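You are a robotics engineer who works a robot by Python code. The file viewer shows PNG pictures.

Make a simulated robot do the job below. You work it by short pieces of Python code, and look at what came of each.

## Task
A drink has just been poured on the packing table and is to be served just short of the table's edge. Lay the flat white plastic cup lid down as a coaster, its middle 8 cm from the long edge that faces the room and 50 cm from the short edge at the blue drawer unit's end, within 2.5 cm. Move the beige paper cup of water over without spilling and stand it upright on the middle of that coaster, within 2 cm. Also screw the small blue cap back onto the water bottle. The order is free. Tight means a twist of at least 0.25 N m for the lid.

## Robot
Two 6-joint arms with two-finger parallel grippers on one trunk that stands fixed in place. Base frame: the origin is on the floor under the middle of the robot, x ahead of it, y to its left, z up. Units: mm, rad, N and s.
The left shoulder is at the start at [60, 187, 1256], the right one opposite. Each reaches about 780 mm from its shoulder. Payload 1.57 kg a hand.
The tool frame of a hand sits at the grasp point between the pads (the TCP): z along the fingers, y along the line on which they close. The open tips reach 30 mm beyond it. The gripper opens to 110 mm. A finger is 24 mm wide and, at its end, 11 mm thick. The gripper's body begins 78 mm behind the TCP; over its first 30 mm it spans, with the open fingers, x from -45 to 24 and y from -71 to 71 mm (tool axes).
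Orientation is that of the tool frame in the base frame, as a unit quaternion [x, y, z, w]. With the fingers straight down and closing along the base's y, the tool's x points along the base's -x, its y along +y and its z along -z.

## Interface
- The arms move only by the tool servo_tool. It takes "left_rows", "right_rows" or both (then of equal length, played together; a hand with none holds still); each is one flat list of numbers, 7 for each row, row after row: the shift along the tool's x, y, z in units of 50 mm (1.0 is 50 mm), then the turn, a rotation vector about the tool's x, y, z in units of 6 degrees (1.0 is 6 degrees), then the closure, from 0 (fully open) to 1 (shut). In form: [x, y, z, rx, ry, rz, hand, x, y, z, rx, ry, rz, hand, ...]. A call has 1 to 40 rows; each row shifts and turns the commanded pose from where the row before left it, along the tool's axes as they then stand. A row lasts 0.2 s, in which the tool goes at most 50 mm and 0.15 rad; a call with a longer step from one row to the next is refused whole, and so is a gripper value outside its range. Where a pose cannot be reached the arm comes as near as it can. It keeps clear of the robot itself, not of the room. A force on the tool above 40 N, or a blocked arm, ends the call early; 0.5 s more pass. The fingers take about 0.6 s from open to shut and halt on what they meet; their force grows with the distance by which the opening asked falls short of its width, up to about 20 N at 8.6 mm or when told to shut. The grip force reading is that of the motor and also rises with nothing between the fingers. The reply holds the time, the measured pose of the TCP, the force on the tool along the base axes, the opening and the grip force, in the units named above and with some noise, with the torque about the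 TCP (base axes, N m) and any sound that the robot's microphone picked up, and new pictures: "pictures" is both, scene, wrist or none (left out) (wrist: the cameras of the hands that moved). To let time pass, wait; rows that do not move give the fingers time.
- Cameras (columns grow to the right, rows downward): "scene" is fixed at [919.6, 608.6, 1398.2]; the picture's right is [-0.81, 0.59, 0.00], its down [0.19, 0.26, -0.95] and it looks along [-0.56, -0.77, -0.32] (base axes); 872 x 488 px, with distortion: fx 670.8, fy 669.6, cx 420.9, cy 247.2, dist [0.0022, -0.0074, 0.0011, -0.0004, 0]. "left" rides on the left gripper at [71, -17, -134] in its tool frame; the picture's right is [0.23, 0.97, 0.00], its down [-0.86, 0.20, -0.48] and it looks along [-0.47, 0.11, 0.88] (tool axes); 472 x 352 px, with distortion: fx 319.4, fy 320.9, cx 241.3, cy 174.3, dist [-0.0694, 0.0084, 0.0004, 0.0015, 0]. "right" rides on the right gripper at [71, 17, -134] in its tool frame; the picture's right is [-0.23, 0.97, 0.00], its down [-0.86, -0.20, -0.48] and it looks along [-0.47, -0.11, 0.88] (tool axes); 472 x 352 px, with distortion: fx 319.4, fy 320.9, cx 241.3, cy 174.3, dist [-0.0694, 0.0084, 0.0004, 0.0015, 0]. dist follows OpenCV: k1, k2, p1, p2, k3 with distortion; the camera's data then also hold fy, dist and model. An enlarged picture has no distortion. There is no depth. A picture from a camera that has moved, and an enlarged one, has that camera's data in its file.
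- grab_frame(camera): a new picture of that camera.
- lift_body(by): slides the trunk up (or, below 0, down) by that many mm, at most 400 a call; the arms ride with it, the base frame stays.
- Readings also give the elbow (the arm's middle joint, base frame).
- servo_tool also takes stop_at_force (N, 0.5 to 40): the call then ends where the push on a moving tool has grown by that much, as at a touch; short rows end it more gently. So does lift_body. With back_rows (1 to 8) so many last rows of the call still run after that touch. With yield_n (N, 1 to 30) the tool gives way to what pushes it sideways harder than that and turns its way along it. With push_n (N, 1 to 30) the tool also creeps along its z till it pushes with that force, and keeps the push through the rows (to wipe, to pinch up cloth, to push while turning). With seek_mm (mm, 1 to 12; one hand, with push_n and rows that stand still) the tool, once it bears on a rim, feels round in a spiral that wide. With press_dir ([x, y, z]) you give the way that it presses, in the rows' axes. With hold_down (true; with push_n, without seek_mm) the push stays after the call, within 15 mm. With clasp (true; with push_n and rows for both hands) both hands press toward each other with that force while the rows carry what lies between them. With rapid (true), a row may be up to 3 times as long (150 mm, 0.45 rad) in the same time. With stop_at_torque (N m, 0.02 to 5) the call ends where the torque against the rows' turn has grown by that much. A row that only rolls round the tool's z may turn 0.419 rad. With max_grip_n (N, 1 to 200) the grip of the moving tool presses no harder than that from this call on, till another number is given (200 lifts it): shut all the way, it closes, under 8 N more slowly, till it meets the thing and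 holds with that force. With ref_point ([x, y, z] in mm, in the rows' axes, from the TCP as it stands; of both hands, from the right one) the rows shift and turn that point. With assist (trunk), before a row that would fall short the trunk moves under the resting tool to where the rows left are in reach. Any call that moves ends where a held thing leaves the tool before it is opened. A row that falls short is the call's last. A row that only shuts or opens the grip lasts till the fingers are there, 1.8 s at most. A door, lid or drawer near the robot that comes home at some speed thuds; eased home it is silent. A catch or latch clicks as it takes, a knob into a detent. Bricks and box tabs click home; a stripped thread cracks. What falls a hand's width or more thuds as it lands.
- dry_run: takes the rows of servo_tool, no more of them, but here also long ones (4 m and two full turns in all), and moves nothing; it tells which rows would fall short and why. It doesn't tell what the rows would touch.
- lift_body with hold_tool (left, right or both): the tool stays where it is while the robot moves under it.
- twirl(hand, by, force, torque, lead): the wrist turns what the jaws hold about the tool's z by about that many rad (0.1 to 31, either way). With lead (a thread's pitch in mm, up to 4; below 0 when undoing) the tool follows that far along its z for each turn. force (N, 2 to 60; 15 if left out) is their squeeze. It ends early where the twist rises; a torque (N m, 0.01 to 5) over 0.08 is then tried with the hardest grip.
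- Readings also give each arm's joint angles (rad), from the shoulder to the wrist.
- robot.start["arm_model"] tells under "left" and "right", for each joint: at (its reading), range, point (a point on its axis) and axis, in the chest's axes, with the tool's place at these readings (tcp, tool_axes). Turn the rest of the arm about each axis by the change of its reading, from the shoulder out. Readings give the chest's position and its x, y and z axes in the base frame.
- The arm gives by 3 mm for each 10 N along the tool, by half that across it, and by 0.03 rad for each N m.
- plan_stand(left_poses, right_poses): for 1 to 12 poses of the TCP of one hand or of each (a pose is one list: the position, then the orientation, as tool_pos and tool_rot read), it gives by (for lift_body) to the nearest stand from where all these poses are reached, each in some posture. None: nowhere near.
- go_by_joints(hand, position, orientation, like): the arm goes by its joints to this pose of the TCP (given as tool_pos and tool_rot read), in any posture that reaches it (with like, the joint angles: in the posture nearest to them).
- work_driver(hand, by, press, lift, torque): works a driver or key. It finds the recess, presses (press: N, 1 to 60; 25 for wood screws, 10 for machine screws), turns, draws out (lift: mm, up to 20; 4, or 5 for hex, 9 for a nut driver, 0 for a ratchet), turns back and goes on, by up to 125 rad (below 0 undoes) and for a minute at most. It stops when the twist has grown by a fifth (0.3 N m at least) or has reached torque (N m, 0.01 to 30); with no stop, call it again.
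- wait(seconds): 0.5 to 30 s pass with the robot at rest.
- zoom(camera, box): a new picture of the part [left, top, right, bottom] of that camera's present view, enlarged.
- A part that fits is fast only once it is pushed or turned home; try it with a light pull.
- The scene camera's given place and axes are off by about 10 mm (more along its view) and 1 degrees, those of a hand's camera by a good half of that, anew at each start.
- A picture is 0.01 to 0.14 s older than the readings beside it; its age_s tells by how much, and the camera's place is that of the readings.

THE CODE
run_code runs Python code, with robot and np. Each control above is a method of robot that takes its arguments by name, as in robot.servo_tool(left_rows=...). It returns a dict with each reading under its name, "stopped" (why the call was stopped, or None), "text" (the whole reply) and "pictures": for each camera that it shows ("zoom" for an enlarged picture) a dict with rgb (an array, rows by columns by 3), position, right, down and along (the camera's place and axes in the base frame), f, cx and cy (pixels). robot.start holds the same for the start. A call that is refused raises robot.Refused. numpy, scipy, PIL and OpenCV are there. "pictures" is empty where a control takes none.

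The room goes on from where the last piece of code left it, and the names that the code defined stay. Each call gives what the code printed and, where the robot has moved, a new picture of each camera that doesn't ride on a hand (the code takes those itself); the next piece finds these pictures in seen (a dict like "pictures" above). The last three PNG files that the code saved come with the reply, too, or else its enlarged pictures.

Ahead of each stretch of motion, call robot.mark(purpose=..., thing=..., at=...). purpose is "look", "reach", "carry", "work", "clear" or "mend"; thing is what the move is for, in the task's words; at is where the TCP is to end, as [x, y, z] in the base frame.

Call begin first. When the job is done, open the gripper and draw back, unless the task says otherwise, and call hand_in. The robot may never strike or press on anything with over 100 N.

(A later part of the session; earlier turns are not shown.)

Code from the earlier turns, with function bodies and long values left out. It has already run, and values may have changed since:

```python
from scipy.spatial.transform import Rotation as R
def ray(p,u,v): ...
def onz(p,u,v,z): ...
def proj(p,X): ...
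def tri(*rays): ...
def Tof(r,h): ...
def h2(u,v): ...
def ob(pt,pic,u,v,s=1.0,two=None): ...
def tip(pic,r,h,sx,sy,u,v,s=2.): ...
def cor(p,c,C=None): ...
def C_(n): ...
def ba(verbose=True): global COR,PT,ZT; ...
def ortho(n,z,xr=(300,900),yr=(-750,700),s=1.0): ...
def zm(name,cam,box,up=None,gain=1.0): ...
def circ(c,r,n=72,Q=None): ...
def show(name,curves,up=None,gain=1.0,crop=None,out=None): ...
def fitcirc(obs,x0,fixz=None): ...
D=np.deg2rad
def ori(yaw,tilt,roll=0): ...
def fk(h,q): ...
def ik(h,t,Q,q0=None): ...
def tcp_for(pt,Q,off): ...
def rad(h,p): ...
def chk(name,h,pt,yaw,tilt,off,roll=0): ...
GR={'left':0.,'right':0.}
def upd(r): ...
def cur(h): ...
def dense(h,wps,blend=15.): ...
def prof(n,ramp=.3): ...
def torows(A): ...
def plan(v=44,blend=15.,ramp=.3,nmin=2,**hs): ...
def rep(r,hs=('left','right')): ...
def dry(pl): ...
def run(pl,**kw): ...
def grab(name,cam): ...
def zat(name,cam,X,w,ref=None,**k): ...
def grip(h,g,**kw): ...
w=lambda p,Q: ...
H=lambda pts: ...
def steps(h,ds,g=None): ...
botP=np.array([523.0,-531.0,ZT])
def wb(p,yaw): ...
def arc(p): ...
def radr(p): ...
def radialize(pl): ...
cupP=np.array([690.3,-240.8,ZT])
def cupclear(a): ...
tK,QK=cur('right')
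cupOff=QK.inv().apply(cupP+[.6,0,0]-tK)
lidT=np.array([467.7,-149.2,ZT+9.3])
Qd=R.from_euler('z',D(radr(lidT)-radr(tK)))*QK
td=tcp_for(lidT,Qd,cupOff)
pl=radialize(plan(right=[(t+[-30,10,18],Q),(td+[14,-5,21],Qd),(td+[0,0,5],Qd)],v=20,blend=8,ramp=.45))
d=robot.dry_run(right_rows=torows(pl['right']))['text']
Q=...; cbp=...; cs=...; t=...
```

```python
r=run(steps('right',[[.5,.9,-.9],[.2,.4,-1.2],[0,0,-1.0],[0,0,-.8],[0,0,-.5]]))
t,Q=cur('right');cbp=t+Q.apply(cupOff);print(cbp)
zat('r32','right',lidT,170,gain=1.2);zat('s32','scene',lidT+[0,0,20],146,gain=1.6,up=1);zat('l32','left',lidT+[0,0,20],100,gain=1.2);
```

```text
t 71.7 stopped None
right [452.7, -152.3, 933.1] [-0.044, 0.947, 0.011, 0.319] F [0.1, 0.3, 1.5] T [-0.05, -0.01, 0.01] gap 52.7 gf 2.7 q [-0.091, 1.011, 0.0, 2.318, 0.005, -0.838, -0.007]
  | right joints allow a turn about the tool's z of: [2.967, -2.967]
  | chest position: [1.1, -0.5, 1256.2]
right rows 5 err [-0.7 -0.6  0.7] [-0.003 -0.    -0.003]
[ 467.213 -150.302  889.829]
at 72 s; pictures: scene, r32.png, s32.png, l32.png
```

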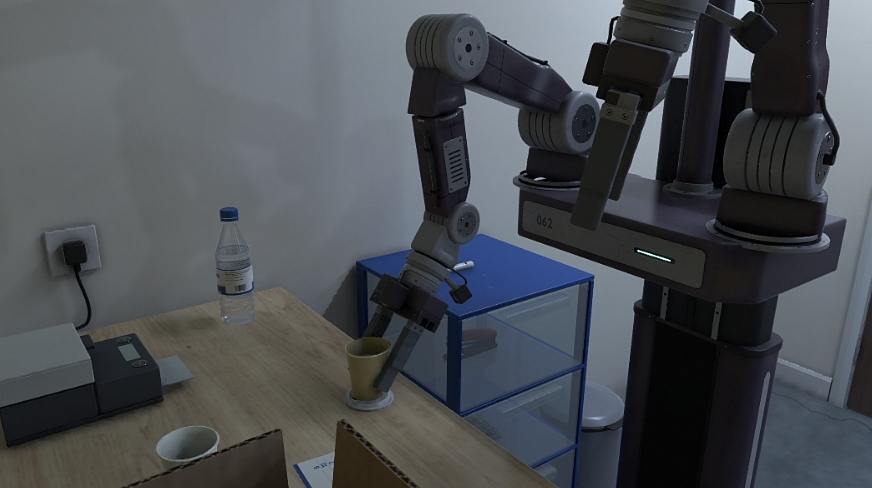

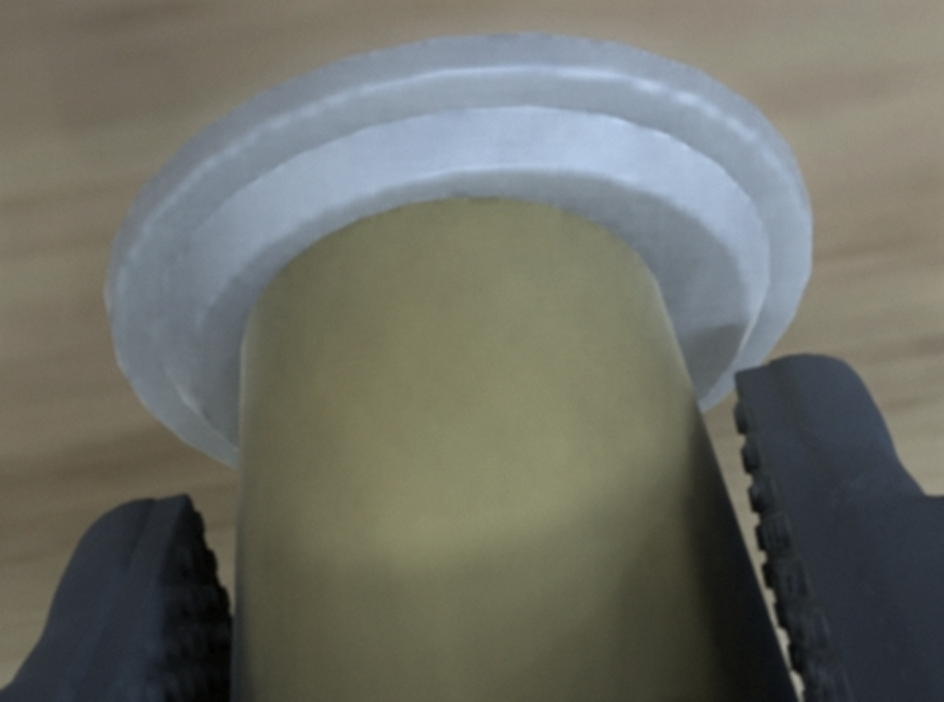

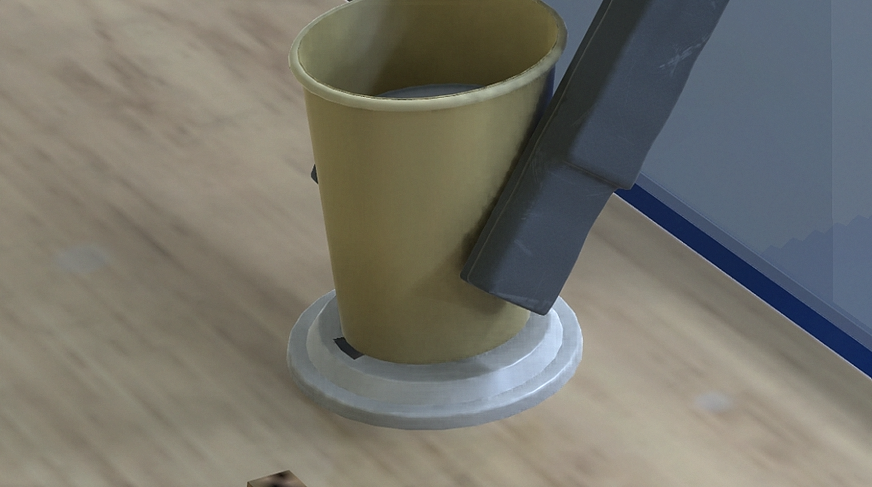

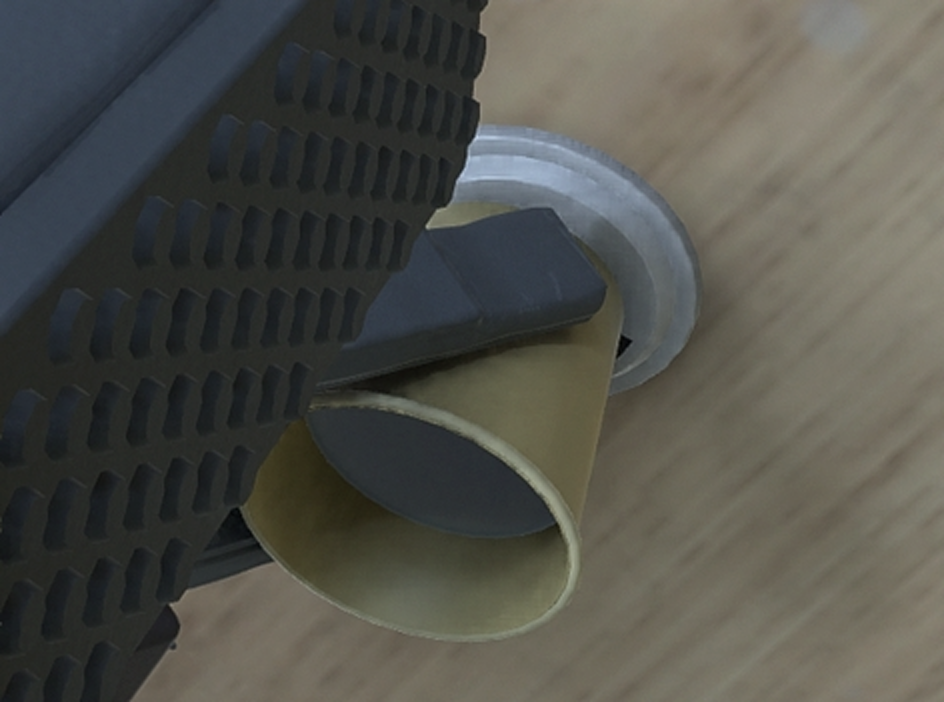

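```python
tEnd=np.array([375,-162,1150.])
robot.mark(purpose='clear',thing='beige paper cup of water',at=tEnd.tolist())
rows=[x for g in (.48,.40,.25,.08,0) for x in [0,0,0,0,0,0,g]]
r=upd(robot.servo_tool(right_rows=rows));GR['right']=0;rep(r,['right'])
t,Q=cur('right');cupP=lidT.copy()
pl=radialize(plan(right=[(t+[-22,-2,95],ori(5,25),0),(tEnd,ori(5,8),0)],v=36,blend=15,ramp=.35))
d=robot.dry_run(right_rows=torows(pl['right']))['text'];print(d)
cl=[round(cupclear(a)) for a in pl['right']];print(cl)
if 'every row is in reach' in d and min(cl)>12 and r['right_finger_gap']>95:
    run(pl)
    grab('r33','right');zat('s33','scene',lidT+[0,0,35],190,gain=1.6,up=1);zat('s34','scene',botP+[0,0,120],250,gain=1.6,up=1)
```

```text
t 73.5 stopped None
right [452.7, -152.1, 933.0] [-0.044, 0.947, 0.014, 0.319] F [0.1, 0.5, 0.9] T [0.02, 0.0, -0.02] gap 109.6 gf 0.0 q [-0.089, 1.009, 0.0, 2.318, -0.002, -0.836, -0.002]
  | right joints allow a turn about the tool's z of: [2.967, -2.967]
  | chest position: [1.4, -0.5, 1256.2]
every row is in reach
[22, 21, 19, 18, 30, 58, 89, 120, 147, 163, 166]
t 75.9 stopped None
right [374.3, -162.1, 1148.9] [-0.039, 0.997, 0.002, 0.068] F [1.2, -0.1, 0.5] T [0.01, 0.01, 0.04] gap 109.6 gf 0.0 q [-0.08, 0.138, 0.0, 2.166, -0.003, 0.7, 0.005]
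  | right joints allow a turn about the tool's z of: [2.967, -2.967]
  | chest position: [0.2, 0.6, 1256.0]
right rows 10 err [-0.7 -0.1 -1.1] [-0.002  0.003 -0.004]
at 76 s; pictures: scene, r33.png, s33.png, s34.png
```

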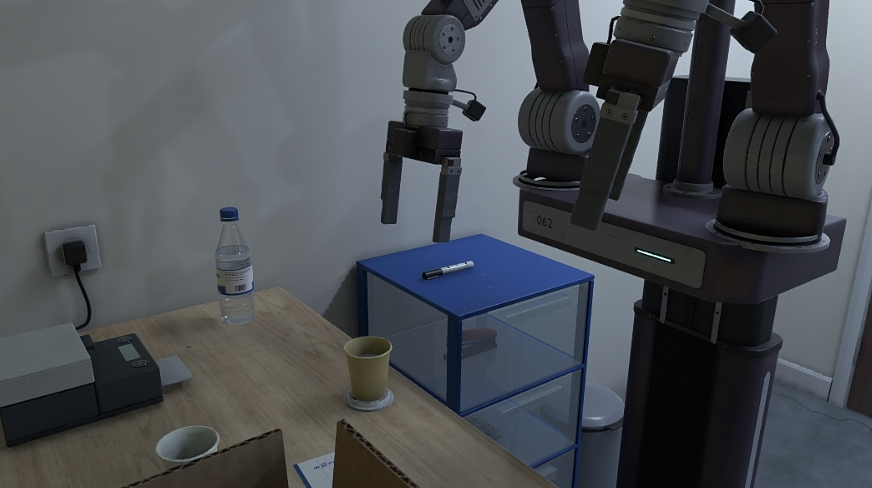

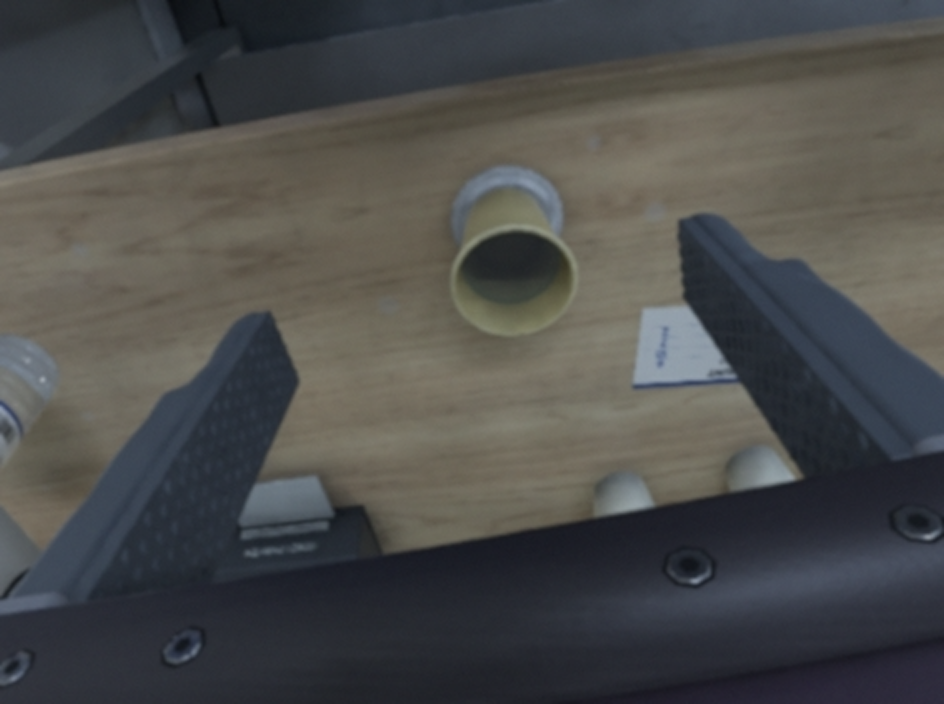

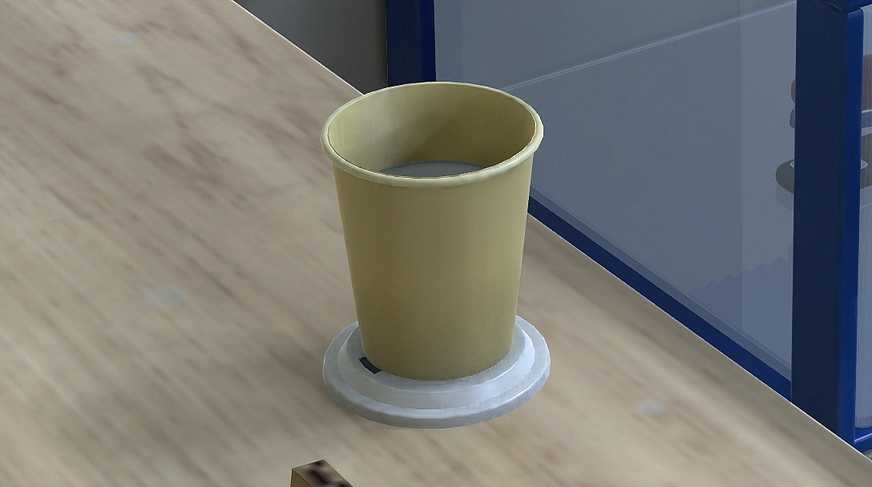

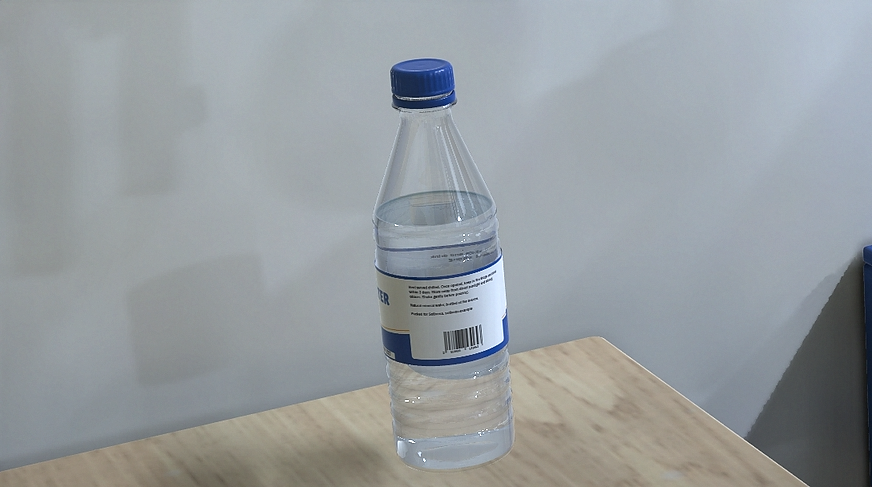

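```python
lb,e=fitcirc([('s33',[(323,372),(551,368),(437,428),(360,413),(515,410)]),('r33',[(506,165),(452,215),(563,212)])],[467,-149,880,36],fixz=ZT+1);print('lid',lb,e)
rim,e=fitcirc([('s33',[(320,137),(544,128),(432,82),(425,188)]),('r33',[(451,285),(578,277),(512,225),(514,336)])],[467,-149,965,35]);print('rim',rim,e)
ex=[onz(C_('s33'),u,v,ZT)[0] for u,v in [(236,3),(345,82),(560,236),(790,402)]]
ey=[onz(C_('s34'),u,v,ZT)[1] for u,v in [(5,470),(380,385),(580,338)]]
print(np.round(ex,1),np.round(ey,1),'from long edge',lb[0]-np.mean(ex),'from short edge',lb[1]-np.mean(ey),'cup off',np.hypot(*(rim[:2]-lb[:2])))
print('card corner',onz(C_('r33'),*h2(632,389),ZT),PT['cardA'])
```

```text
lid [ 468.96 -147.72  881.21   36.88] [-0.6  0.6 -0.5  1.3 -1.  -0.5  0.2  0.2]
rim [ 467.91 -149.29  963.59   35.57] [ 0.8  0.6 -2.1 -1.8  0.4  0.6  0.3  0.2]
[387.6 388.  388.  388.4] [-648.2 -647.4 -649.5] from long edge 80.94425837177505 from short edge 500.6232606020361 cup off 1.8887562044901092
card corner [630.465 -66.909 880.213] [630.885 -66.714 880.819]
at 76 s; pictures: none, as the robot has not moved
```

Request:
hand_in()

```text
Handed in.
```

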